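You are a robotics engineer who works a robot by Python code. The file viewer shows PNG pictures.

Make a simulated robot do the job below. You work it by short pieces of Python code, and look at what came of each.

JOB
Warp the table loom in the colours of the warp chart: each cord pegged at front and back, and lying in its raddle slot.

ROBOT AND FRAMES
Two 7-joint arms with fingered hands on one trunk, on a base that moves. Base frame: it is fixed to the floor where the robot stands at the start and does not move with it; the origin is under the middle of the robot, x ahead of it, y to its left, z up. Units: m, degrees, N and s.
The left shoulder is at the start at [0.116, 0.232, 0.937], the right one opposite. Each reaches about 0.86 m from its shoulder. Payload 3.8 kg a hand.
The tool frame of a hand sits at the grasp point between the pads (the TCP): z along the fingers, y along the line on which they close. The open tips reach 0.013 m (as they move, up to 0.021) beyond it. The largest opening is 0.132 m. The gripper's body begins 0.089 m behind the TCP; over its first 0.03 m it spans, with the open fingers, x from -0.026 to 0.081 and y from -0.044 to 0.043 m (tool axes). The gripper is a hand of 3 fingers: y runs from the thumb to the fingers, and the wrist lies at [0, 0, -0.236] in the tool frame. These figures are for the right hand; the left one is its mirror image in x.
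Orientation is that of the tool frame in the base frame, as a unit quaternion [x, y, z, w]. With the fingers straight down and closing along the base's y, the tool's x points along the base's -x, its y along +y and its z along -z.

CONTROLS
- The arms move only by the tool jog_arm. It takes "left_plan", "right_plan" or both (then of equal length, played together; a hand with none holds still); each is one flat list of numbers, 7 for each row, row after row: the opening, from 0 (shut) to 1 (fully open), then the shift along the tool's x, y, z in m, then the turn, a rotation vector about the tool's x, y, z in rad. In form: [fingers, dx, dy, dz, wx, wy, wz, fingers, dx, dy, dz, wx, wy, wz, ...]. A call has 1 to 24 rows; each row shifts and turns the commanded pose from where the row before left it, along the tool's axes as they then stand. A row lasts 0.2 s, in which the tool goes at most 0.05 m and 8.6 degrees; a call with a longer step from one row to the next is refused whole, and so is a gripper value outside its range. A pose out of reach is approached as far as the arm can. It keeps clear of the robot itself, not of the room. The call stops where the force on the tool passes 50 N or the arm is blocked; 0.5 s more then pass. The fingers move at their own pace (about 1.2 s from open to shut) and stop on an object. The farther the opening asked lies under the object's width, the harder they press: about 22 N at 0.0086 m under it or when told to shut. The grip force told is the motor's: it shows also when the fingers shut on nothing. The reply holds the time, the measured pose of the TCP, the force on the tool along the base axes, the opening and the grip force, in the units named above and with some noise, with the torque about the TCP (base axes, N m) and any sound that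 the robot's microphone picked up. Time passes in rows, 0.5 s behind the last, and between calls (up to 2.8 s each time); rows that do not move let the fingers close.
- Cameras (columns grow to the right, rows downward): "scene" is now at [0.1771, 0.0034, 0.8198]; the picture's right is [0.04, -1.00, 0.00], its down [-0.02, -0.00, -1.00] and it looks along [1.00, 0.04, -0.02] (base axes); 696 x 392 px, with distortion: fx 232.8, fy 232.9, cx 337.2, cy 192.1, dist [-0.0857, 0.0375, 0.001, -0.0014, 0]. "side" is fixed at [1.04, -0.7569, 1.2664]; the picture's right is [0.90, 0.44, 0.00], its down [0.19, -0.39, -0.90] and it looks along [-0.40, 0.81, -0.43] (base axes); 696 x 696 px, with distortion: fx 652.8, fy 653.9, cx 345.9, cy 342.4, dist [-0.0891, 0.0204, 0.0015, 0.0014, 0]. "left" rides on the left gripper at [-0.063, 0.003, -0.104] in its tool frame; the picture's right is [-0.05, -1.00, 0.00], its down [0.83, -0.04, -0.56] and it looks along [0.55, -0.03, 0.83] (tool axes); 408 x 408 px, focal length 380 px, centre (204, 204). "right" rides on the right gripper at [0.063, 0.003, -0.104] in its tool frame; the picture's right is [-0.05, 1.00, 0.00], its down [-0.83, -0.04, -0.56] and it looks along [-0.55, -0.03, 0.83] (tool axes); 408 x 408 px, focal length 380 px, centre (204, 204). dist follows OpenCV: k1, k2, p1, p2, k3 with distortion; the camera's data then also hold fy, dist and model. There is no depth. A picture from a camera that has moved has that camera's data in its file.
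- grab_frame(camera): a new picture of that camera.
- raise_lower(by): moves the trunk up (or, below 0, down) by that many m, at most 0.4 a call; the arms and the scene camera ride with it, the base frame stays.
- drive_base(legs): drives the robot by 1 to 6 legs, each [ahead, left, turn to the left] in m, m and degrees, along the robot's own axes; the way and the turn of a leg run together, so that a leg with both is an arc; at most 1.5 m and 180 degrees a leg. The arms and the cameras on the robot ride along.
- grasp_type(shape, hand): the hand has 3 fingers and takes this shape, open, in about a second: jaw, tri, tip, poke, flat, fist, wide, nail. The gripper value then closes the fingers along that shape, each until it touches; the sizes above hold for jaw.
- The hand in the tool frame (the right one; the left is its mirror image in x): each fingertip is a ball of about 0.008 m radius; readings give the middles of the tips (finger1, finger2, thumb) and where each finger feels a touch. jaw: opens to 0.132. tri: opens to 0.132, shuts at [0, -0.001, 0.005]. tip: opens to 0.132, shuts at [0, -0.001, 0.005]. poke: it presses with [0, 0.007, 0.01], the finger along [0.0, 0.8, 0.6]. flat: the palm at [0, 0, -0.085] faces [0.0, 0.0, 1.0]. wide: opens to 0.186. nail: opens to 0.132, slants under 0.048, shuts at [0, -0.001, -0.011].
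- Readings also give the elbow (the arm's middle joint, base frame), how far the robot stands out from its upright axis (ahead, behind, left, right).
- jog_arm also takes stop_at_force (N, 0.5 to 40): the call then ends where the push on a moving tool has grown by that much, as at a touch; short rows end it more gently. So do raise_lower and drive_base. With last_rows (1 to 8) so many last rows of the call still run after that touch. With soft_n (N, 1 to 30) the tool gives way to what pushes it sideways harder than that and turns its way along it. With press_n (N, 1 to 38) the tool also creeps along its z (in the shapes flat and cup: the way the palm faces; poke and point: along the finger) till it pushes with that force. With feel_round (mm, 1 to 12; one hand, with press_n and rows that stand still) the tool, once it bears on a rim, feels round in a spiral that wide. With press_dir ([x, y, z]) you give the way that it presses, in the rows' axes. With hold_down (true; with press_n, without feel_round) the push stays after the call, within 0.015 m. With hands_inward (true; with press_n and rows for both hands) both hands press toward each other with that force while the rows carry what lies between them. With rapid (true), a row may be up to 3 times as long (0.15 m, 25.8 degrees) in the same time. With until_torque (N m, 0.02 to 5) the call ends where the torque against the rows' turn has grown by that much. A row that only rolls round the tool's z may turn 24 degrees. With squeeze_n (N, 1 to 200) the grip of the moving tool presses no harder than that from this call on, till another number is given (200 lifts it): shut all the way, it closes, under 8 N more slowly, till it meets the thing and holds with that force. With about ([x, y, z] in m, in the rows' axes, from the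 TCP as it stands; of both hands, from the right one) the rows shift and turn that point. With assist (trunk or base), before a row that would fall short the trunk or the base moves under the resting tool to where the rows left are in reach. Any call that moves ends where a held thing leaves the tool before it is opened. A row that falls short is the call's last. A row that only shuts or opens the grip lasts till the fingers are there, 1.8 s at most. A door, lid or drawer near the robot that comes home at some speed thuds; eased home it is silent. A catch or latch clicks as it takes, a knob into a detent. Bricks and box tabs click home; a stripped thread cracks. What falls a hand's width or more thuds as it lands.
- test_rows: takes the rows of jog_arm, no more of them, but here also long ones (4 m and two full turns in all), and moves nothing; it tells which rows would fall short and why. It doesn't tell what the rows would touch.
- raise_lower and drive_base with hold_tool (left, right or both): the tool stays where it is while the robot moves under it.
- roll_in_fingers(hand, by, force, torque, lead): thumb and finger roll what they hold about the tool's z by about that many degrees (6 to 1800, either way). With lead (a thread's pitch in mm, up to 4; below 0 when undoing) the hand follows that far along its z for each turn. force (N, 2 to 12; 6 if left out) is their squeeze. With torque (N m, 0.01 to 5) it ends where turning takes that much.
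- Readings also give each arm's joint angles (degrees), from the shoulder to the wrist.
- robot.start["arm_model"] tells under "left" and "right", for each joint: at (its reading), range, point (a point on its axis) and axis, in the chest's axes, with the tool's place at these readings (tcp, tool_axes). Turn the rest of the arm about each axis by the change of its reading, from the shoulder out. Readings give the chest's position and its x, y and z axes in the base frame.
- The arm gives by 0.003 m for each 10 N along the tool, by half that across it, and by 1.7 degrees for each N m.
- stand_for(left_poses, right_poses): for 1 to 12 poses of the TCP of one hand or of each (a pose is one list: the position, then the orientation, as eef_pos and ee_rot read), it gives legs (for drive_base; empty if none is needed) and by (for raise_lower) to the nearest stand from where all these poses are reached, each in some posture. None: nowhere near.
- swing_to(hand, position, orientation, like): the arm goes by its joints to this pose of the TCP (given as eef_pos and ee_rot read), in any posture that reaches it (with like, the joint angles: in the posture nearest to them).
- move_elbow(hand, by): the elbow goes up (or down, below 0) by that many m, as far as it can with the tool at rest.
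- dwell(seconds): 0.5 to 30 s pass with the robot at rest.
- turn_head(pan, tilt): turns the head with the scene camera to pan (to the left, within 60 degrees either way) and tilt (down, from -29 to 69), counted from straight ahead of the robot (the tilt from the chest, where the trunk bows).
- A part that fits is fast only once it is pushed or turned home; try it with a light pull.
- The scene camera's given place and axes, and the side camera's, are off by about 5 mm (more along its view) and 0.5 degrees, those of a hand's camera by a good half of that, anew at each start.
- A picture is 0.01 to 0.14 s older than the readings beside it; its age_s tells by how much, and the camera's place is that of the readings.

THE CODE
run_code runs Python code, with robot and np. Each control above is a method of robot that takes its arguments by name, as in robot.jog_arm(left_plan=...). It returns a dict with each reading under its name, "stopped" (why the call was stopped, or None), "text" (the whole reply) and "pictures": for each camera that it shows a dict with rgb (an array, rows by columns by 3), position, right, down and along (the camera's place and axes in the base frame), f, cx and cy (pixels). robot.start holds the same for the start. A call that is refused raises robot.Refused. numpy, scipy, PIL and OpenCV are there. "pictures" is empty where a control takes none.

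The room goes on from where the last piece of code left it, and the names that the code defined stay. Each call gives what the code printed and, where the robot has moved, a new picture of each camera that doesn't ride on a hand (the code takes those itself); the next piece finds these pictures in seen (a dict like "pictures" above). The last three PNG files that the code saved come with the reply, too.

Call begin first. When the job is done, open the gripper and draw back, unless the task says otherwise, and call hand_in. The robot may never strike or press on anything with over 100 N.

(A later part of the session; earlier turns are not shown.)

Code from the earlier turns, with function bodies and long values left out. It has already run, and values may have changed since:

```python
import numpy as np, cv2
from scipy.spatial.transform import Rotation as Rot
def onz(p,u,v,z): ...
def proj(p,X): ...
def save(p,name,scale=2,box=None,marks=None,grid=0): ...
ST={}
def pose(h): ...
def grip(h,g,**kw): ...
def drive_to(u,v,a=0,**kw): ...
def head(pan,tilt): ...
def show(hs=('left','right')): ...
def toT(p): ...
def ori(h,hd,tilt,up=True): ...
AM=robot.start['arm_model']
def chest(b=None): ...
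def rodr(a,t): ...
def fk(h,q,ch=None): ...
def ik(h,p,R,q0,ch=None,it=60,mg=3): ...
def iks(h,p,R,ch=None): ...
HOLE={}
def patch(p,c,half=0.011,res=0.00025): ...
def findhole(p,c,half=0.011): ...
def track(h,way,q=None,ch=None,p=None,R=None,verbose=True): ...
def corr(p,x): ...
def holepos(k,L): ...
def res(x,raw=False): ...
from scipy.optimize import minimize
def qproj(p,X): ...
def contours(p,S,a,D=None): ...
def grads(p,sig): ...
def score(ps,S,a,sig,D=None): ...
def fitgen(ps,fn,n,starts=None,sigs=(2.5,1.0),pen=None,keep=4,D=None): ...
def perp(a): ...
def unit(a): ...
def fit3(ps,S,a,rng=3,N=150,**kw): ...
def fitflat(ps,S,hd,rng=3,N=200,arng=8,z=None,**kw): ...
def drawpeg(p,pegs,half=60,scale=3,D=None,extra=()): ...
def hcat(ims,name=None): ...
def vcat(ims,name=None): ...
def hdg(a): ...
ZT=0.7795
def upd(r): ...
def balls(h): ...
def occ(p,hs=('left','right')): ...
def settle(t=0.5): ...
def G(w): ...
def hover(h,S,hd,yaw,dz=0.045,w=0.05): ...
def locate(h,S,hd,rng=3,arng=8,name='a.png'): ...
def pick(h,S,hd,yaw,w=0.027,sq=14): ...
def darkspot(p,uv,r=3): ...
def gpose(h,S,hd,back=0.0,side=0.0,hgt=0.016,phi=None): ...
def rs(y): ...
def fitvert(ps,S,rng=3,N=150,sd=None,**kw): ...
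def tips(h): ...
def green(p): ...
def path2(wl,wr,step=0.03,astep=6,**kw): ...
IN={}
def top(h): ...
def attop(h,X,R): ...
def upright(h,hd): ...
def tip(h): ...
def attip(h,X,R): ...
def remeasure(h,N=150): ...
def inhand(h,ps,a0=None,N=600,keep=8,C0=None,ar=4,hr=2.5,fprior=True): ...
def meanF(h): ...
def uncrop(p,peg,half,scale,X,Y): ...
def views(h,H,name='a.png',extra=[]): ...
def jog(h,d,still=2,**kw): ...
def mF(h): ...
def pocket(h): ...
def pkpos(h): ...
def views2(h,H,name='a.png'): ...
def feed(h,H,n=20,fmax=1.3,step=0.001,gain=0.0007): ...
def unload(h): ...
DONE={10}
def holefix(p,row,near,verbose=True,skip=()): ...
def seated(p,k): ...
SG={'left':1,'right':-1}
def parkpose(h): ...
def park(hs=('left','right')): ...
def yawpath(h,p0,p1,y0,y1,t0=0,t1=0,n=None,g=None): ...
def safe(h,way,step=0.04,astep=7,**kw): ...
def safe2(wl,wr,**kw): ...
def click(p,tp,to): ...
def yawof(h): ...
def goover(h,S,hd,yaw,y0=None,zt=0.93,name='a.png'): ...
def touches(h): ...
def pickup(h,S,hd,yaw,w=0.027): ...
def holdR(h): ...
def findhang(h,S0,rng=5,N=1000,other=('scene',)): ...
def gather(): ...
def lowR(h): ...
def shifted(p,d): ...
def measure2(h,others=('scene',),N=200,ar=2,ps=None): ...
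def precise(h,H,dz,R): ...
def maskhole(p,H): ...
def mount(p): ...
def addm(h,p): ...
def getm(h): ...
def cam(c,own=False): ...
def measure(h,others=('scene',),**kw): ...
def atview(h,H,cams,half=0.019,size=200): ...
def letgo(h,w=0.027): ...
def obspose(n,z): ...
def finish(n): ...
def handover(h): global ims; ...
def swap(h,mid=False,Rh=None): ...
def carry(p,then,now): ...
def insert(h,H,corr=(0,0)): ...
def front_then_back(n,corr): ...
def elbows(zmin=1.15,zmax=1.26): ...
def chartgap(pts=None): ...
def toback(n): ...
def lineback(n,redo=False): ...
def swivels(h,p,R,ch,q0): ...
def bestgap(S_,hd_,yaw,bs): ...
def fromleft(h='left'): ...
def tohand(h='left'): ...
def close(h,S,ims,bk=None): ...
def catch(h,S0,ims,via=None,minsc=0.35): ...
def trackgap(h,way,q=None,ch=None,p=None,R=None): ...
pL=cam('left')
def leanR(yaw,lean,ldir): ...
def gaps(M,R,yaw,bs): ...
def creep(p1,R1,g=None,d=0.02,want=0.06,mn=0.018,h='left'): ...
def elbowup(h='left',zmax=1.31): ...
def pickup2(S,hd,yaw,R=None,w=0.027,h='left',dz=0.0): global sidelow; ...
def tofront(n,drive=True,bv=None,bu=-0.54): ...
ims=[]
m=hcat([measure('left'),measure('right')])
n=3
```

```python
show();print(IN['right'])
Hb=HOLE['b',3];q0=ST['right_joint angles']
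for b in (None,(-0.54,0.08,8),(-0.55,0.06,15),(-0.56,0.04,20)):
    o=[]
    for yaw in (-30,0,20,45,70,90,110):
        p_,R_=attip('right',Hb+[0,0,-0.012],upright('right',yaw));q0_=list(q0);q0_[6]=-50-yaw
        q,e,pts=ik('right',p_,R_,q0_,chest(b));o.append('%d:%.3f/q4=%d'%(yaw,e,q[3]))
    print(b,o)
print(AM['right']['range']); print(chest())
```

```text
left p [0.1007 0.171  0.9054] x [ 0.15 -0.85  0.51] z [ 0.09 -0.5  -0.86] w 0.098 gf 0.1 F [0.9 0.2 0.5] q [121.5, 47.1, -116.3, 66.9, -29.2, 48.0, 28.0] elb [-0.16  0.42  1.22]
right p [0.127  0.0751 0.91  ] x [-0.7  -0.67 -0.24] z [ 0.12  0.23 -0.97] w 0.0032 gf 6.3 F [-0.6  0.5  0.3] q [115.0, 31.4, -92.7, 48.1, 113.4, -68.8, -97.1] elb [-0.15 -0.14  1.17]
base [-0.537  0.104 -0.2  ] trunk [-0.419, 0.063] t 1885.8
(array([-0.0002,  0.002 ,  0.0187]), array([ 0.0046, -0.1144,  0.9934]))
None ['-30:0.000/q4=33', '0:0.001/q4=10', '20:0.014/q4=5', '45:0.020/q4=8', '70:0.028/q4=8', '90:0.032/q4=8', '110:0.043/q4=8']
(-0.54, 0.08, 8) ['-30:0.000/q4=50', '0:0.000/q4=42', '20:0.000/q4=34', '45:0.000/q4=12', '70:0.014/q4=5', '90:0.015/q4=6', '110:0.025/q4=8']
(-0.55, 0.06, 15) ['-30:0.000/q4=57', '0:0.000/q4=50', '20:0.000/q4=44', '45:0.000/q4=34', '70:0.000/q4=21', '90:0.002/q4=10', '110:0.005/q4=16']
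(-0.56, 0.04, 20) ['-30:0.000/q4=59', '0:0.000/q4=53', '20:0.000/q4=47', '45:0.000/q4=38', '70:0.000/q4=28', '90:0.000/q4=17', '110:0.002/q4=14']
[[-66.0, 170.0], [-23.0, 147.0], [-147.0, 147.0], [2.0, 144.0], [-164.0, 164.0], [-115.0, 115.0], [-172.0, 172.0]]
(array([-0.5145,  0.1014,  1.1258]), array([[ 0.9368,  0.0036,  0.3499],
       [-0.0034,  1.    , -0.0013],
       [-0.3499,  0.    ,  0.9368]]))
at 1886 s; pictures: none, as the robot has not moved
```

```python
b=(-0.55,0.07,13)
for z in (0.905,0.868):
    p_,R_,_=obspose(3,z);q,e,pts=ik('left',p_,R_,ST['left_joint angles'],chest(b));print(q.round(),round(e,4),chartgap(pts),pts[3].round(2))
upd(robot.drive_base(legs=[[-0.010,-0.034,13.]],hold_tool='both'));show();print(chartgap())
head(-13,25)
Rr=upright('right',45);print(track('right',[attip('right',Hb+[0,0,-0.012],Rr)]))
```

```text
[113.  21. -99.  27. -38.  70.  18.] 0.0001 0.076 [-0.21  0.34  1.14]
[110.  18. -99.  23. -38.  69.  15.] 0.0002 0.065 [-0.21  0.33  1.12]
left p [0.0991 0.1701 0.9053] x [ 0.16 -0.85  0.5 ] z [ 0.08 -0.49 -0.87] w 0.098 gf 0.1 F [ 0.3 -0.2  0.3] q [118.7, 24.7, -111.5, 36.7, -25.6, 64.7, 18.0] elb [-0.21  0.35  1.16]
right p [0.1266 0.0735 0.9107] x [-0.7  -0.68 -0.24] z [ 0.12  0.23 -0.97] w 0.0032 gf 5.6 F [-0.5 -0.2 -0.5] q [115.3, 50.9, -95.8, 67.4, 110.9, -64.3, -85.0] elb [-0.11 -0.19  1.19]
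base [-0.546  0.064 12.8  ] trunk [-0.418, 0.063] t 1888.2
0.081
   [104  33 -80  37 101 -83 -97] 0.0001 elb [-0.1  -0.11  1.11] wr [0.15 0.05 1.07]
(np.float64(7.548300267302804e-05), array([104.1337,  32.8075, -80.2294,  36.9689, 100.987 , -83.3613, -96.9166]))
at 1889 s; pictures: scene, side
```

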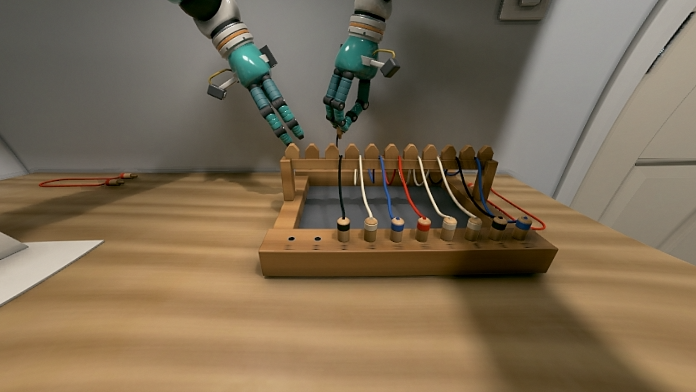

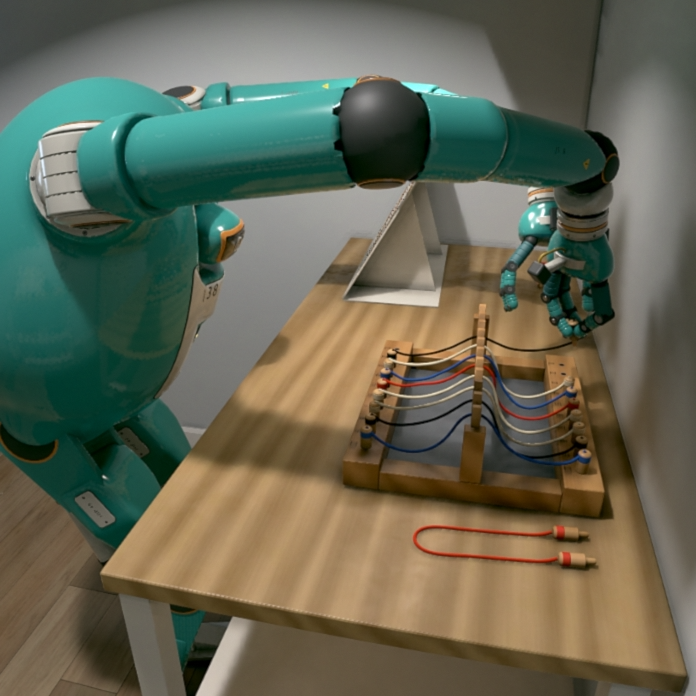

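```python
head(-13,10);settle()
m=measure('right',('left','scene'),ar=1.5,N=500);m.save('a.png')
hcat([save(cam('right',True),None,4,(140,110,290,260)),save(cam('left'),None,1.47)],'b.png')
```

```text
right S [0.0001 0.0017 0.0193] phi 2.0 roll -7.2 grip at 14.4 d [12.1 11.4 12.6] off [0.4 0.6 1.1 0.1] [0.13, 0.28, 0.19]
at 1891 s; pictures: scene, side, a.png, b.png
```

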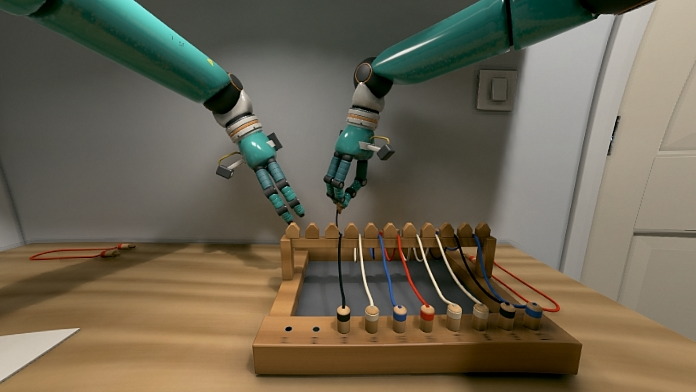

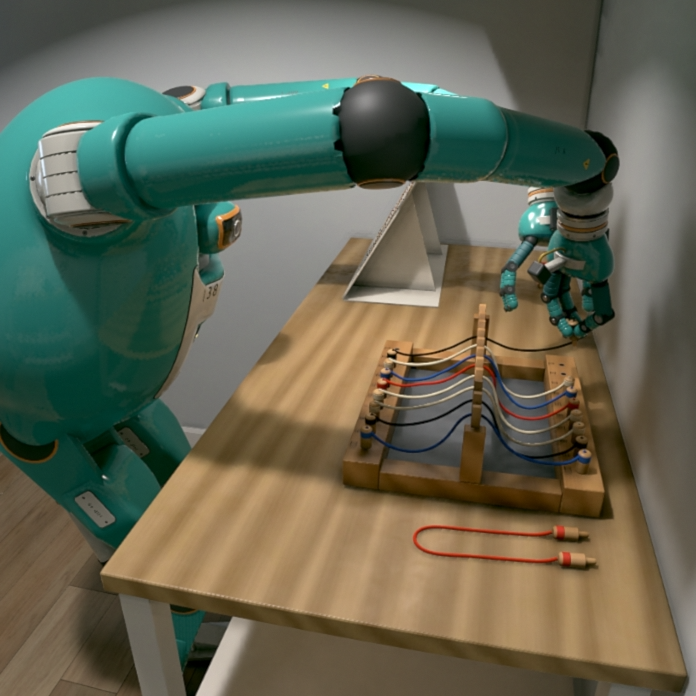

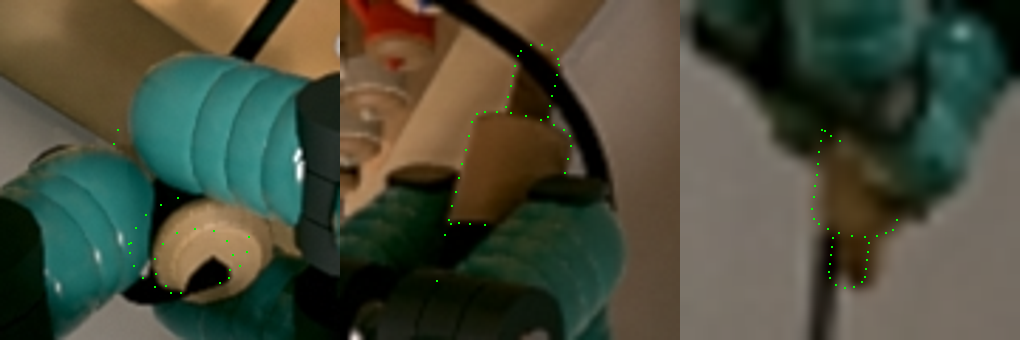

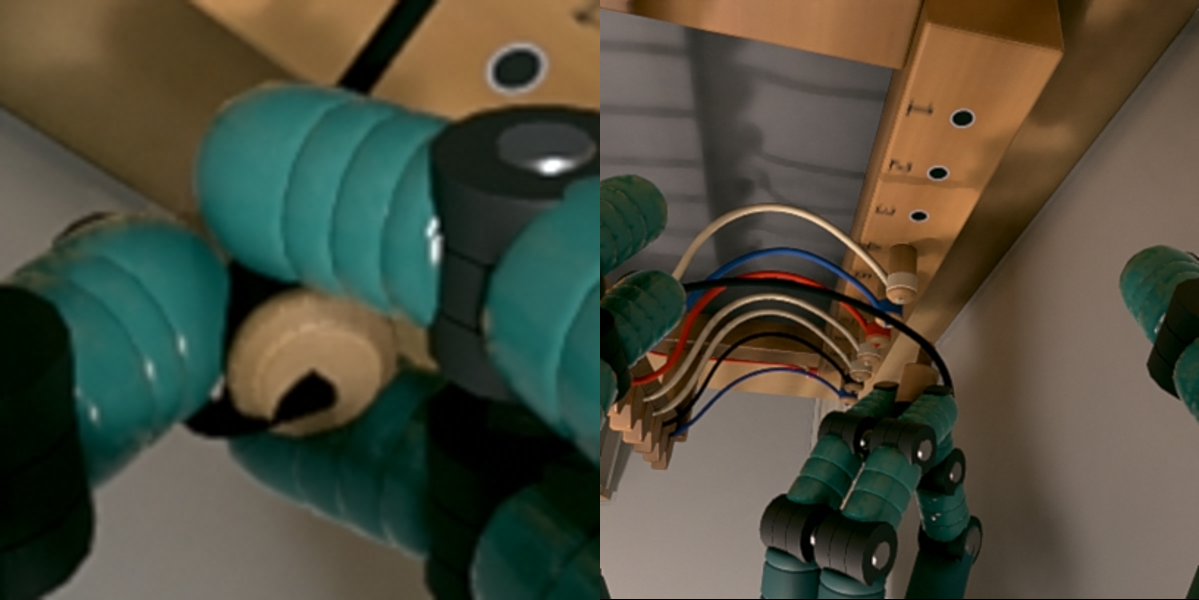

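```python
def refit(h,ps,rolls=(-25,-18,-10),phis=(-5,5,15),wf=0.002):
    for p in ps: grads(p,2.0);grads(p,1.0)
    P,R=ps[0]['pose'];sg=-SG[h];ft=np.array(ST[h+'_fingertips']);m=len(ps)-1
    def loc(x):
        a=unit([sg*np.tan(np.radians(x[4]*3)),np.tan(np.radians(x[3]*3)),1]);return np.array([x[0]*1e-3,x[1]*1e-3,0.005]),a
    def peg(x): C,aa=loc(x);return P+R@(C+aa*(0.0145+x[2]*1e-3)),R@aa
    def views(x): return [ps[0]]+[shifted(p,x[5+2*i:7+2*i]) for i,p in enumerate(ps[1:])]
    def f(x,sig): return -score(views(x),*peg(x),sig)+0.008*np.sum((x[5:]/1.3)**2)+wf*(x[0]**2+(x[1]-3)**2)
    g=np.random.default_rng(1);n=5+2*m;st=[]
    for r in rolls:
        for ph in phis:
            st+=list(np.r_[0,3,0,r/3,ph/3,[0]*(2*m)]+g.normal(size=(150,n))*([1,1.2,2,1,1.3]+[1,1]*m))
    best=[]
    for _,i in sorted((f(s,2.0),i) for i,s in enumerate(st))[:8]:
        x=st[i]
        for sig in (2.0,1.0,1.0):
            o=minimize(f,x,args=(sig,),method='Nelder-Mead',options=dict(initial_simplex=np.vstack([x,x+np.eye(n)*0.5*sig]),xatol=0.03,fatol=2e-4,maxfev=70*n));x=o.x
        best.append((o.fun,x))
    best.sort(key=lambda b:b[0])
    for b_ in best[:4]: print(round(b_[0],3),(b_[1]*([1,1,1,3,3]+[1]*(2*m))).round(1))
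    x=best[0][1];S,a=peg(x);IN[h]=(R.T@(S-P),R.T@a);print(IN[h],'world axis',a,[round(float(score([p],S,a,1.0)),2) for p in views(x)])
    o=[]
    for p in views(x):
        d=(S-p['position'])@p['along'];hf=int(round(0.021*p['f']/d))+3;o.append(drawpeg(p,[(S,a)],hf,170/hf))
    return hcat(o)
refit('right',[occ(cam('right',True),('right',)),occ(cam('left')),occ(cam('scene')),occ(cam('side'))]).save('a.png');tips('right')
```

```text
-0.946 [ -1.4   5.6  -0.7 -12.3   3.6   0.4   0.5   0.6  -0.1   0.3   0.2]
-0.945 [ -1.1   5.4  -1.1 -12.4   3.7   0.3   0.9   0.9  -0.4   0.2   0. ]
-0.934 [ -0.3   4.6  -1.9 -17.8  11.7  -0.5   1.2   2.6  -1.8  -0.1   2. ]
-0.933 [ -0.9   5.2  -0.5 -12.1   3.4   0.4   0.7   1.1   0.1   0.4   0.7]
(array([-0.0006,  0.0026,  0.0185]), array([ 0.0609, -0.2129,  0.9752])) world axis [ 0.2225  0.0313 -0.9744] [0.18, 0.3, 0.22, 0.28]
   tips [[0.0115, 0.0059, 0.0038], [-0.0116, 0.0062, 0.0041], [0.0004, -0.0087, 0.0017]] w 0.0032 gf 6.1 ['right_touch: [[0.006, 0.0055, 0.0064], [-0.0086, 0.0055, 0.0055], [-0.0008, -0.0011, 0.0038]]']
at 1891 s; pictures: a.png
```

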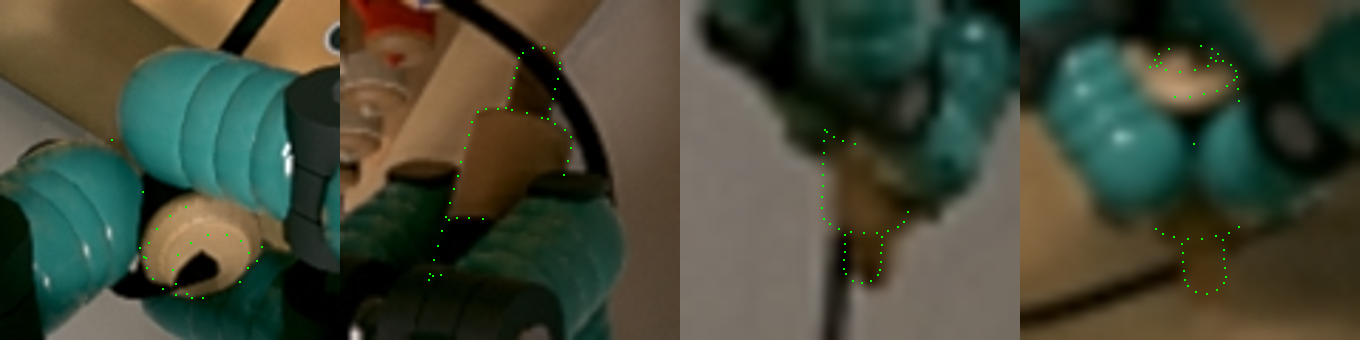

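```python
print(onz(pL,38,251,ZT),onz(pL,70,319,ZT),onz(pL,100,381,ZT))
s=cam('side');print([onz(s,x,y,ZT).round(3) for x,y in ((570,252),(686,690),(628,470))])
for yaw in (35,40,45):
    Rr=upright('right',yaw);p_,R_=attip('right',Hb+[0,0,-0.012],Rr)
    print(yaw,'wrist',(p_+R_@[0,0,-0.236]).round(3),'box',(p_+R_@[-0.07,0,-0.13]).round(3),'thumb knuckle',(p_+R_@[0,-0.06,-0.04]).round(3),track('right',[(p_,R_)],verbose=False))
P,R=pose('right')
save(s,'a.png',4,(500,110,660,370),marks=[proj(s,P+R@np.array(x)) for x in ([0,0,-0.236],[-0.07,0,-0.13],[0,-0.06,-0.04],[-0.028,0,-0.236],[0,-0.04,-0.236])]+[proj(s,P+R@[0,0,-0.236]+[0.04,0,0])])
```

```text
[0.2061 0.5405 0.7795] [0.2084 0.673  0.7795] [0.2102 0.8572 0.7795]
[array([0.213, 0.863, 0.779]), array([ 0.195, -0.374,  0.78 ]), array([ 0.197, -0.059,  0.779])]
35 wrist [0.145 0.022 1.068] box [0.195 0.084 0.969] thumb knuckle [0.165 0.015 0.864] (np.float64(5.261986284008932e-05), array([101.1335,  39.1103, -77.2099,  45.1291, 103.7663, -78.4534, -86.2784]))
40 wrist [0.15  0.024 1.068] box [0.194 0.09  0.969] thumb knuckle [0.17  0.019 0.864] (np.float64(5.6897524994965016e-05), array([101.3728,  37.4853, -76.7838,  41.7872, 103.9117, -80.1595, -92.8414]))
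45 wrist [0.154 0.026 1.068] box [0.193 0.095 0.969] thumb knuckle [0.175 0.023 0.864] (np.float64(7.421381772273813e-05), array([101.6957,  35.665 , -76.4005,  38.1005, 103.918 , -81.9026, -99.5067]))
at 1891 s; pictures: a.png
```

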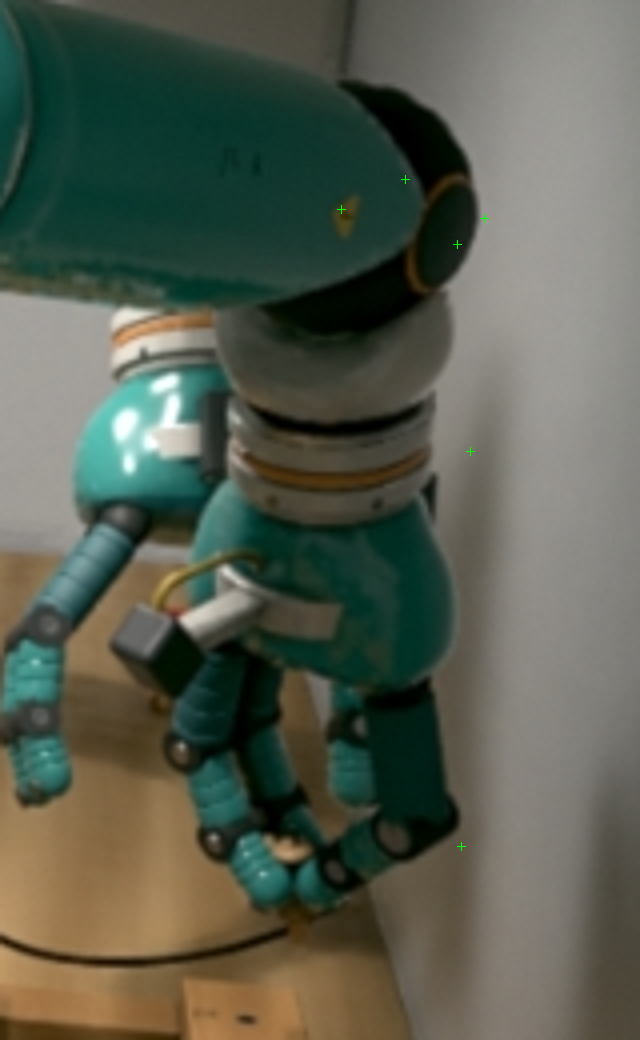

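```python
Rr=Rot.from_rotvec([0,-np.radians(2.0),0]).as_matrix()@upright('right',35)
p_,R_=attip('right',Hb+[0,0,-0.012],Rr);print('wrist',(p_+R_@[0,0,-0.236]).round(3),'axis',Rr@IN['right'][1])
safe('right',[attip('right',Hb+[0,0,0.055],Rr)],step=0.01,astep=3,stop_at_force=3);settle();elbows()
m=refit('right',[occ(cam('right',True),('right',)),occ(cam('left')),occ(cam('scene')),occ(cam('side'))],rolls=(-16,-10),phis=(0,8))
m.save('a.png');show();print(chartgap())
```

```text
wrist [0.136 0.022 1.068] axis [ 0.0349  0.     -0.9994]
   !! left hand out of reach, approached as far as the arm can: row 1
-1.011 [ -1.8   5.6   1.  -11.1   2.2   1.    0.6  -0.3  -0.    0.2   0.7]
-1.004 [ -1.    5.7  -0.  -10.4   1.9   0.2   1.6  -0.1  -0.7  -0.5  -0.1]
-1.002 [-1.7  5.6  0.9 -9.6  3.6  0.3  0.7 -0.2 -0.1 -0.2 -0.1]
-0.995 [ -1.2   6.    0.4 -11.9   2.7   0.2   1.2   0.   -0.2  -0.6  -0.2]
(array([-0.0012,  0.0026,  0.0202]), array([ 0.0384, -0.1916,  0.9807])) world axis [ 0.0434  0.033  -0.9985] [0.17, 0.37, 0.23, 0.28]
left p [0.0989 0.1707 0.9052] x [ 0.16 -0.85  0.5 ] z [ 0.09 -0.49 -0.87] w 0.098 gf 0.1 F [-0.6 -0.2 -0.1] q [125.7, 18.4, -143.4, 35.9, 10.6, 63.4, 6.2] elb [-0.21  0.32  1.19]
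right p [0.1268 0.0711 0.9067] x [-0.82 -0.56 -0.09] z [-0.03  0.21 -0.98] w 0.0032 gf 6.8 F [ 0.  -0.6  0.4] q [112.9, 44.2, -93.6, 51.3, 118.2, -75.2, -85.0] elb [-0.1  -0.16  1.17]
base [-0.546  0.064 12.8  ] trunk [-0.418, 0.063] t 1895.0
0.107
at 1895 s; pictures: scene, side, a.png
```

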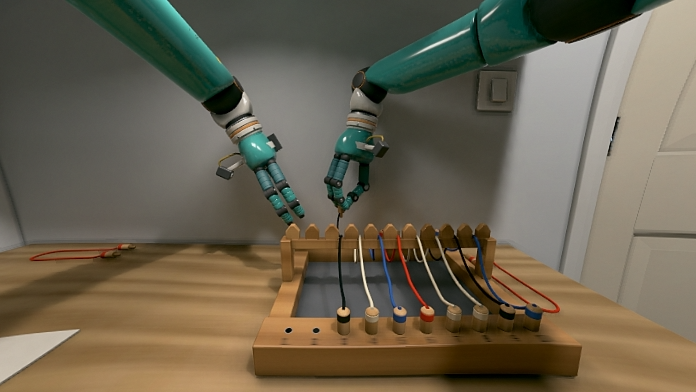

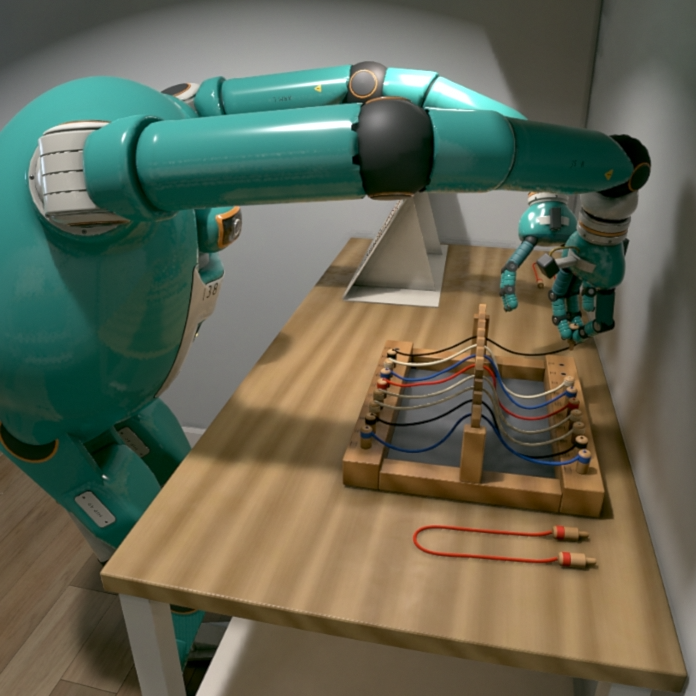

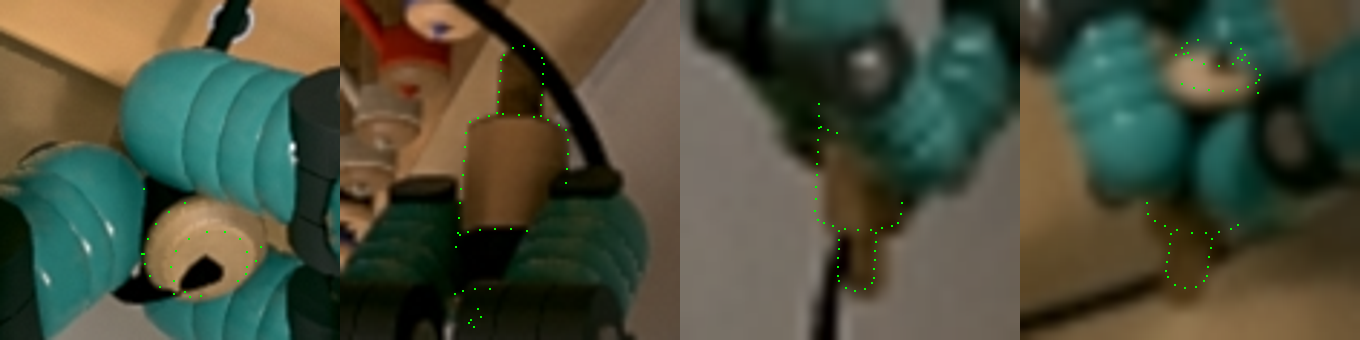

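```python
safe2([obspose(3,0.872)],[attip('right',Hb+[0,0,0.02],Rr)],step=0.012)
precise('right',Hb,0.006,Rr);show();print(chartgap())
atview('right',Hb,('left','right','side')).save('a.png')
```

```text
corrected [-1.3 -0.4 -0.1]
left p [0.0999 0.1702 0.8723] x [ 0.15 -0.85  0.5 ] z [ 0.09 -0.49 -0.87] w 0.098 gf 0.0 F [ 0.1 -0.2 -0.4] q [121.7, 18.0, -139.3, 33.9, 5.9, 61.8, 6.1] elb [-0.2   0.32  1.16]
right p [0.1274 0.071  0.858 ] x [-0.82 -0.56 -0.08] z [-0.05  0.2  -0.98] w 0.0032 gf 5.9 F [-0.  -0.8  0.1] q [108.8, 42.1, -93.1, 49.9, 116.3, -72.4, -85.7] elb [-0.1  -0.15  1.14]
base [-0.546  0.064 12.8  ] trunk [-0.418, 0.063] t 1898.9
0.088
   model tip-hole [0.4 0.3 6.6]
at 1899 s; pictures: scene, side, a.png
```

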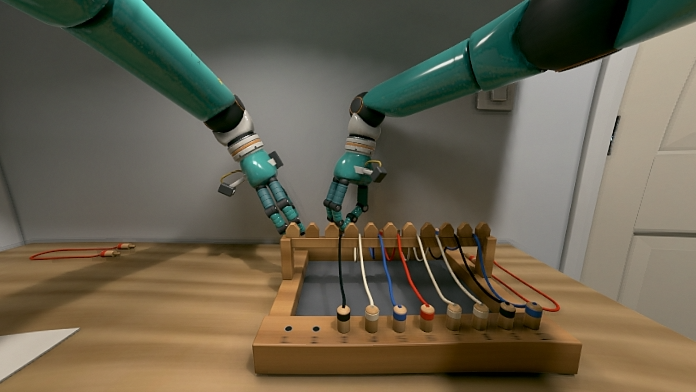

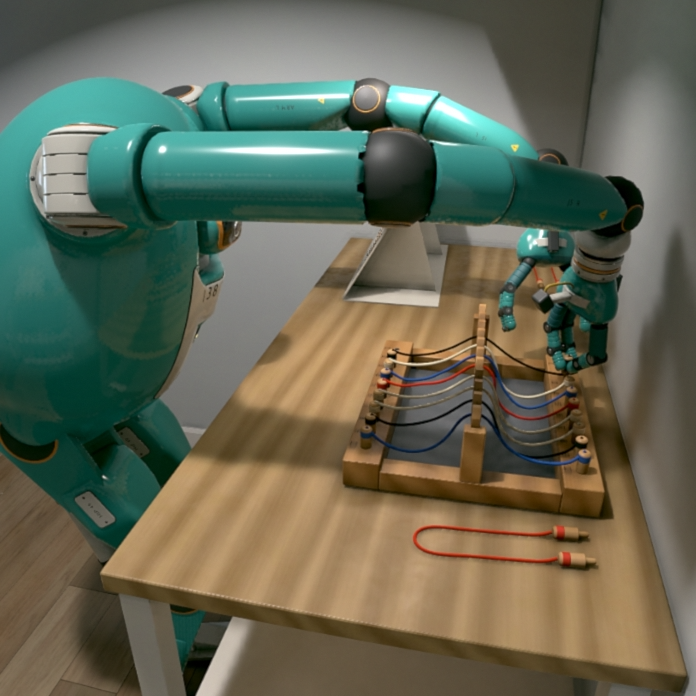

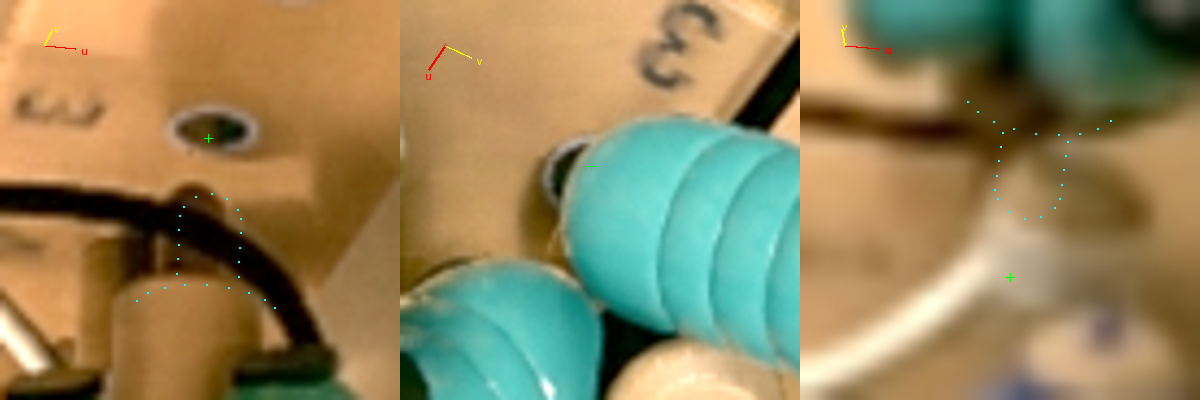

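```python
r_=insert('right',HOLE['b',3],(1.5,0.6));print(r_)
atview('right',HOLE['b',3],['left','right','side']).save('a.png');tips('right')
show();print(chartgap())
```

```text
stage1 3.5:0.2 0.9:-0.3 0.5:-0.2 1.1:-0.6 -2.1:-0.1 -2.6:0.6 -2.7:1.0 -3.5:1.3 -4.0:1.8 -6.5:1.6 -7.0:2.0 lat [0.31 0.1 ] [1.1 3.3]
   !! heard: snap
   stage2 -7.1:3.0 -7.4:3.9 -7.5:4.2 -7.4:4.7 -10.3:6.2 -10.7:6.6 -10.8:8.1 -10.4:6.3 -10.6:7.7 -13.4:7.4 -13.6:8.3 -15.1:9.3 -14.6:10.3 lat [ 0.22 -1.63] [3.  0.2] snap True lowest tip 0.0133
snap
   model tip-hole [  3.    0.2 -14.6]
   tips [[0.0126, 0.0038, 0.0031], [-0.0121, 0.0048, 0.0031], [0.0, -0.0063, 0.0009]] w 0.0031 gf 9.6 ['right_touch: [[0.0071, 0.0065, 0.0054], [-0.0064, 0.0061, 0.0083], [-0.0001, -0.0009, 0.0026]]']
left p [0.0993 0.17   0.8728] x [ 0.15 -0.85  0.5 ] z [ 0.09 -0.49 -0.87] w 0.098 gf 0.0 F [ 0.2 -0.6  0. ] q [122.2, 18.2, -139.3, 34.6, 5.8, 61.5, 6.2] elb [-0.21  0.32  1.16]
right p [0.1298 0.0708 0.8368] x [-0.82 -0.56 -0.08] z [-0.04  0.2  -0.98] w 0.0031 gf 9.6 F [ 1.4 -2.8 11.7] q [107.8, 40.9, -94.8, 48.1, 117.4, -70.4, -87.2] elb [-0.1  -0.15  1.13]
base [-0.546  0.064 12.8  ] trunk [-0.418, 0.063] t 1928.9
0.087
at 1929 s; pictures: scene, side, a.png
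```

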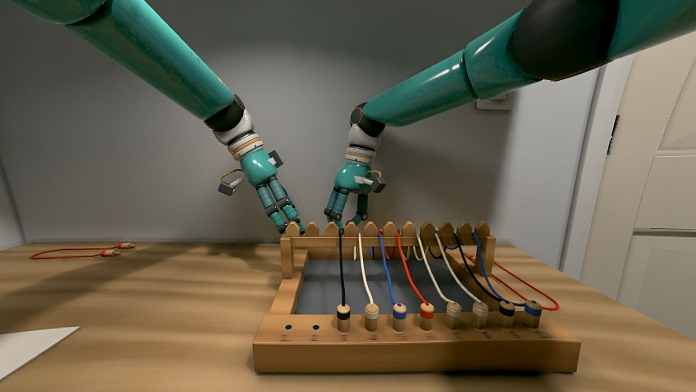

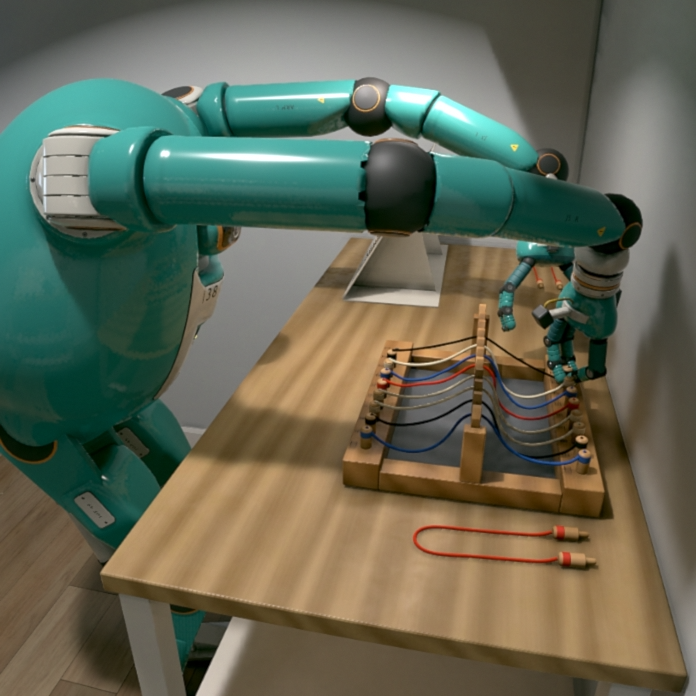

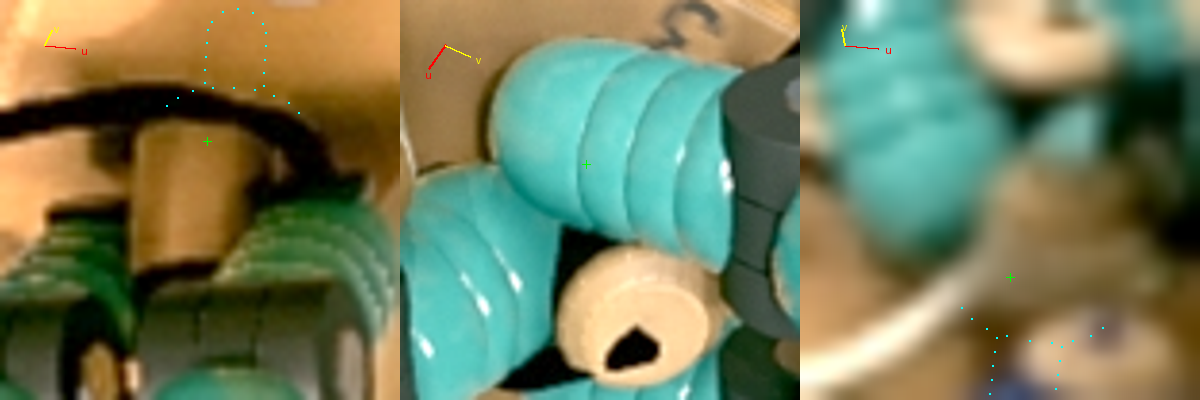

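```python
unload('right');grip('right',G(0.012));settle();tips('right');print(mF('right'))
grip('right',G(0.027));settle();tips('right');print(mF('right'))
a=cam('left');b_=cam('right')
jog('right',[0,0,0.022],1);print(mF('right'));jog('right',[0,0,0.03],1);print(mF('right'))
hcat([save(a,None,1.3),save(b_,None,1.3),save(cam('left'),None,1.3)],'a.png')
```

```text
tips [[0.0124, 0.014, 0.0049], [-0.0124, 0.0146, 0.0062], [0.0003, -0.0151, 0.0041]] w 0.0117 gf 0.1 ['right_touch: [-, -, [0.0051, -0.017, 0.0144]]']
[-0.5  -0.07  2.73]
   tips [[0.0117, 0.021, 0.0055], [-0.0116, 0.0217, 0.0062], [-0.0001, -0.0234, 0.0054]] w 0.0263 gf 0.0 ['right_touch: [-, -, [0.0051, -0.0267, 0.0152]]']
[-0.86  0.2   5.74]
[-0.86  0.2   5.74]
[-0.86  0.2   5.74]
at 1938 s; pictures: scene, side, a.png
```

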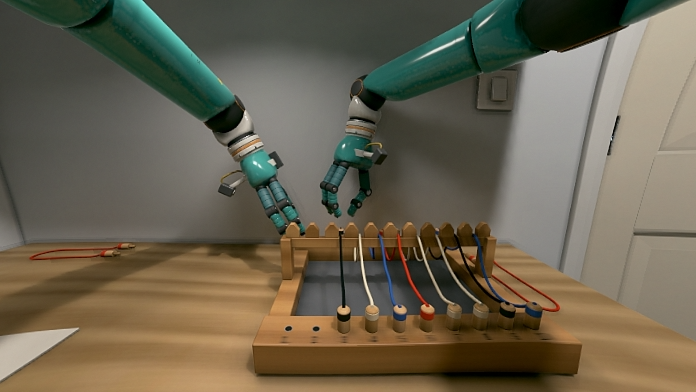

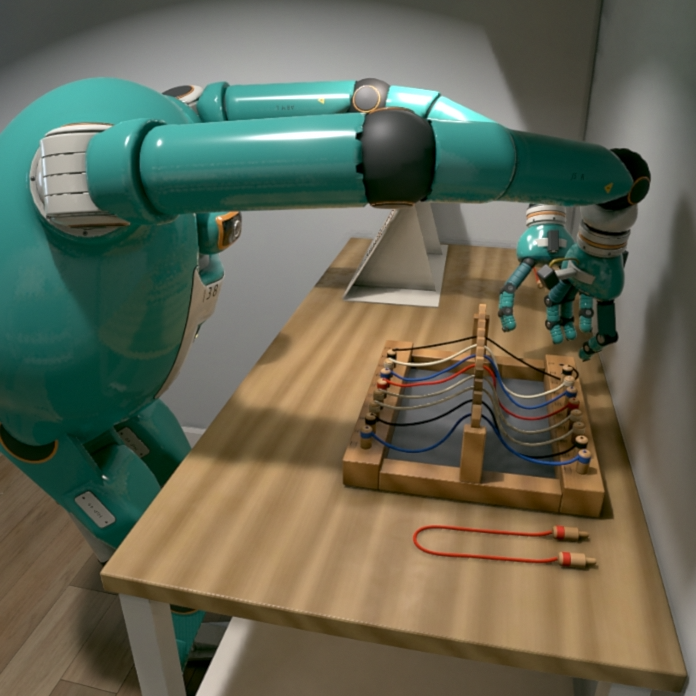

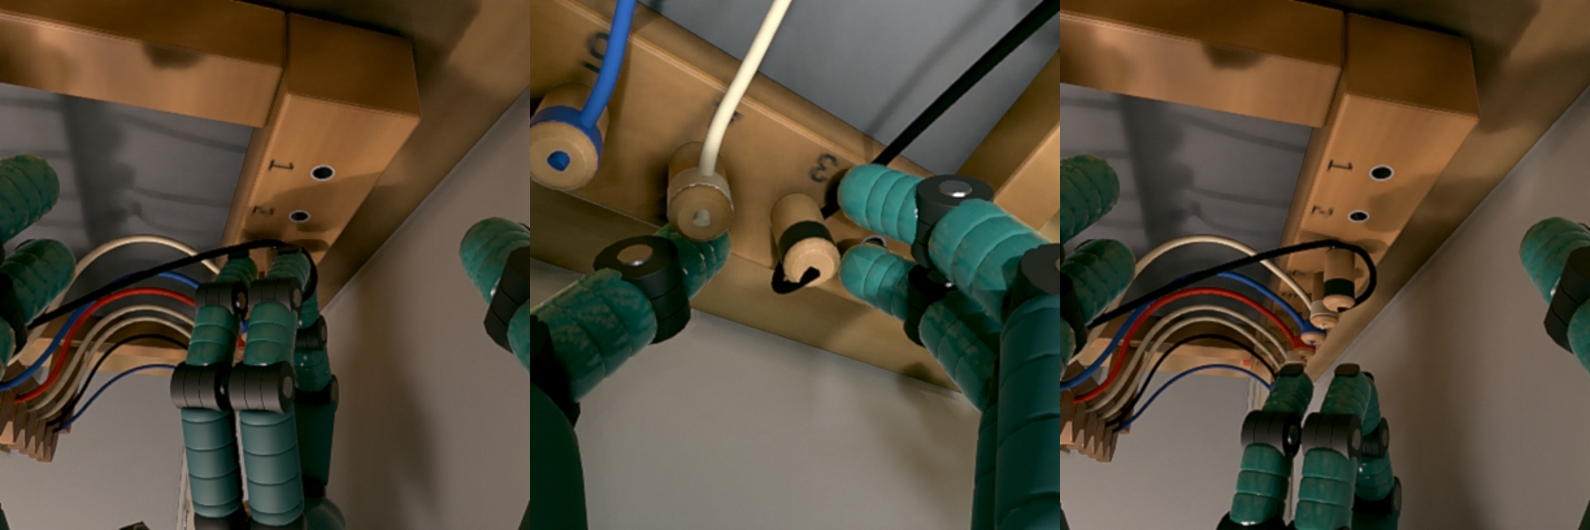

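```python
vh=HOLE['b',3][1]
safe('right',[([0.04,vh-0.10,0.99],ori('right',55,15,False))]);settle(2)
p=cam('left')
im=hcat([save(p,None,1.5),seated(occ(p,('left',)),('b',3))]);DONE.add(3)
im.save('a.png');s=cam('side');save(s,'b.png',5,(440,300,620,430))
```

```text
holes [[-0.0, 1.8], [-0.0, 2.3]]
   seated ('b', 3) height 2.8 score 0.48
at 1942 s; pictures: scene, side, a.png, b.png
```

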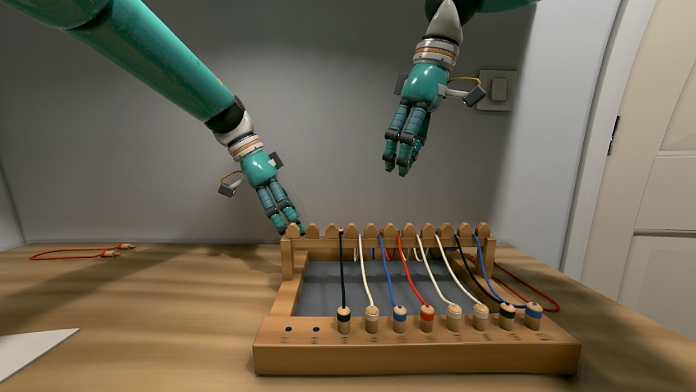

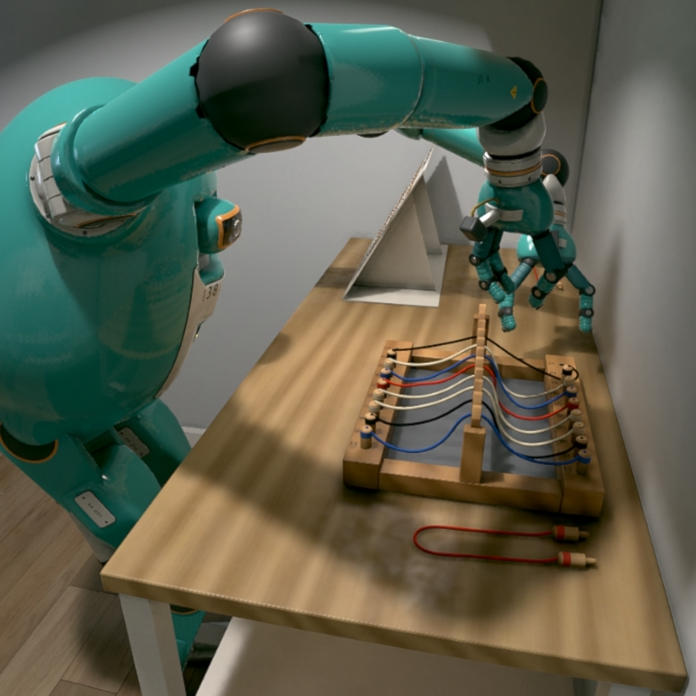

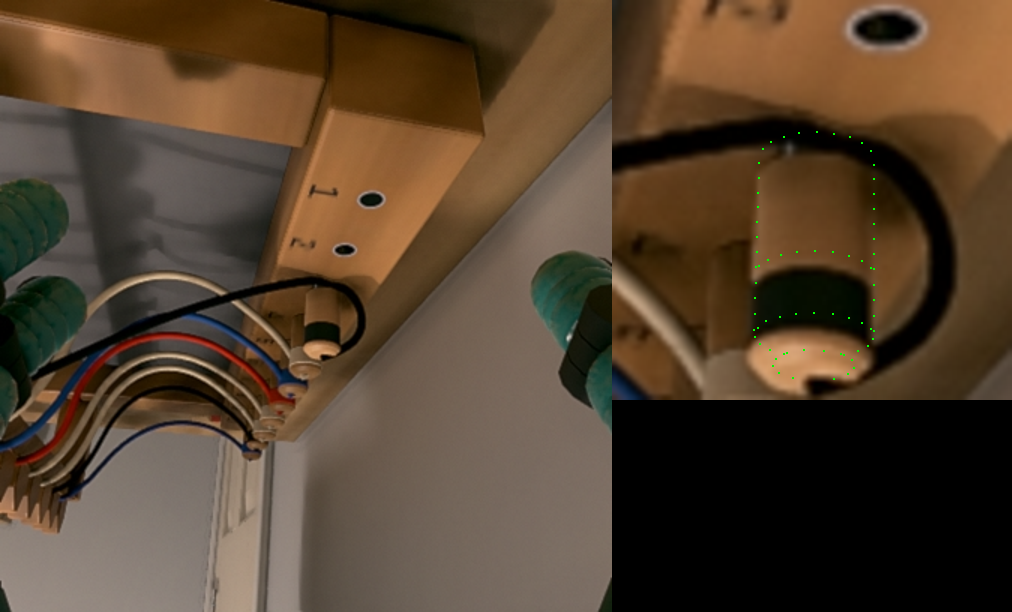

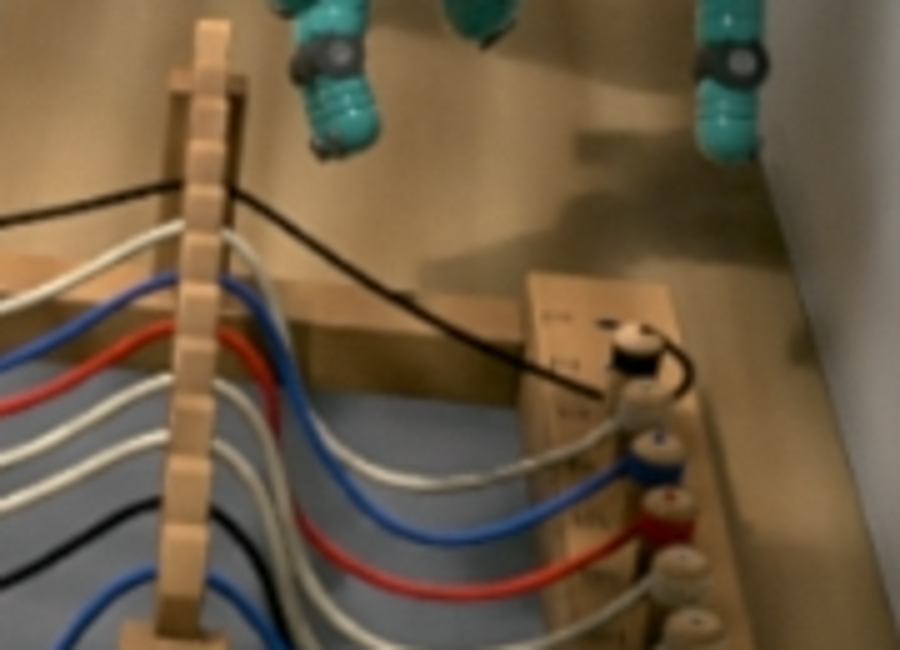

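```python
upd(robot.drive_base(legs=[[0.014,0.030,-12.8]],hold_tool='left'))
park(('right',));elbows();show();head(0,20)
way=[([0.11,0.15,0.875],ori('left',-85,38,False),G(0.10)),([0.115,0.105,0.862],ori('left',-88,45,False),G(0.10))]
trackgap('left',way)
safe('left',way[:1],step=0.01,astep=3);elbows();safe('left',way[1:],step=0.01,astep=3,stop_at_force=3);settle();print(chartgap())
p=cam('left',True);u,w=proj(p,HOLE['b',3]+[0,0,0.012])
hcat([save(p,None,1.5),save(p,None,5,(u-70,w-61,u+70,w+61))],'a.png')
```

```text
left p [0.1004 0.1693 0.8721] x [ 0.15 -0.85  0.5 ] z [ 0.09 -0.49 -0.87] w 0.098 gf 0.0 F [ 0.5 -0.9 -0.3] q [129.6, 37.7, -142.5, 66.8, 5.7, 42.2, 5.9] elb [-0.16  0.37  1.23]
right p [-0.1022 -0.0935  1.0009] x [-0.25 -0.91 -0.35] z [ 0.09  0.33 -0.94] w 0.0491 gf 0.0 F [ 0.4 -0.   0.4] q [119.6, 90.2, -87.0, 122.2, 114.7, -66.2, -110.3] elb [-0.31 -0.41  1.24]
base [-0.533  0.097  0.   ] trunk [-0.421, 0.061] t 1945.4
   [0.11  0.15  0.875] [ 116   44 -116   60  -17   48   11] 0.0002 elb [-0.15  0.41  1.18] gap 0.062
   [0.115 0.105 0.862] [ 106   39 -100   52  -24   52    9] 0.0 elb [-0.15  0.4   1.12] gap 0.024
0.061
at 1951 s; pictures: scene, side, a.png
```

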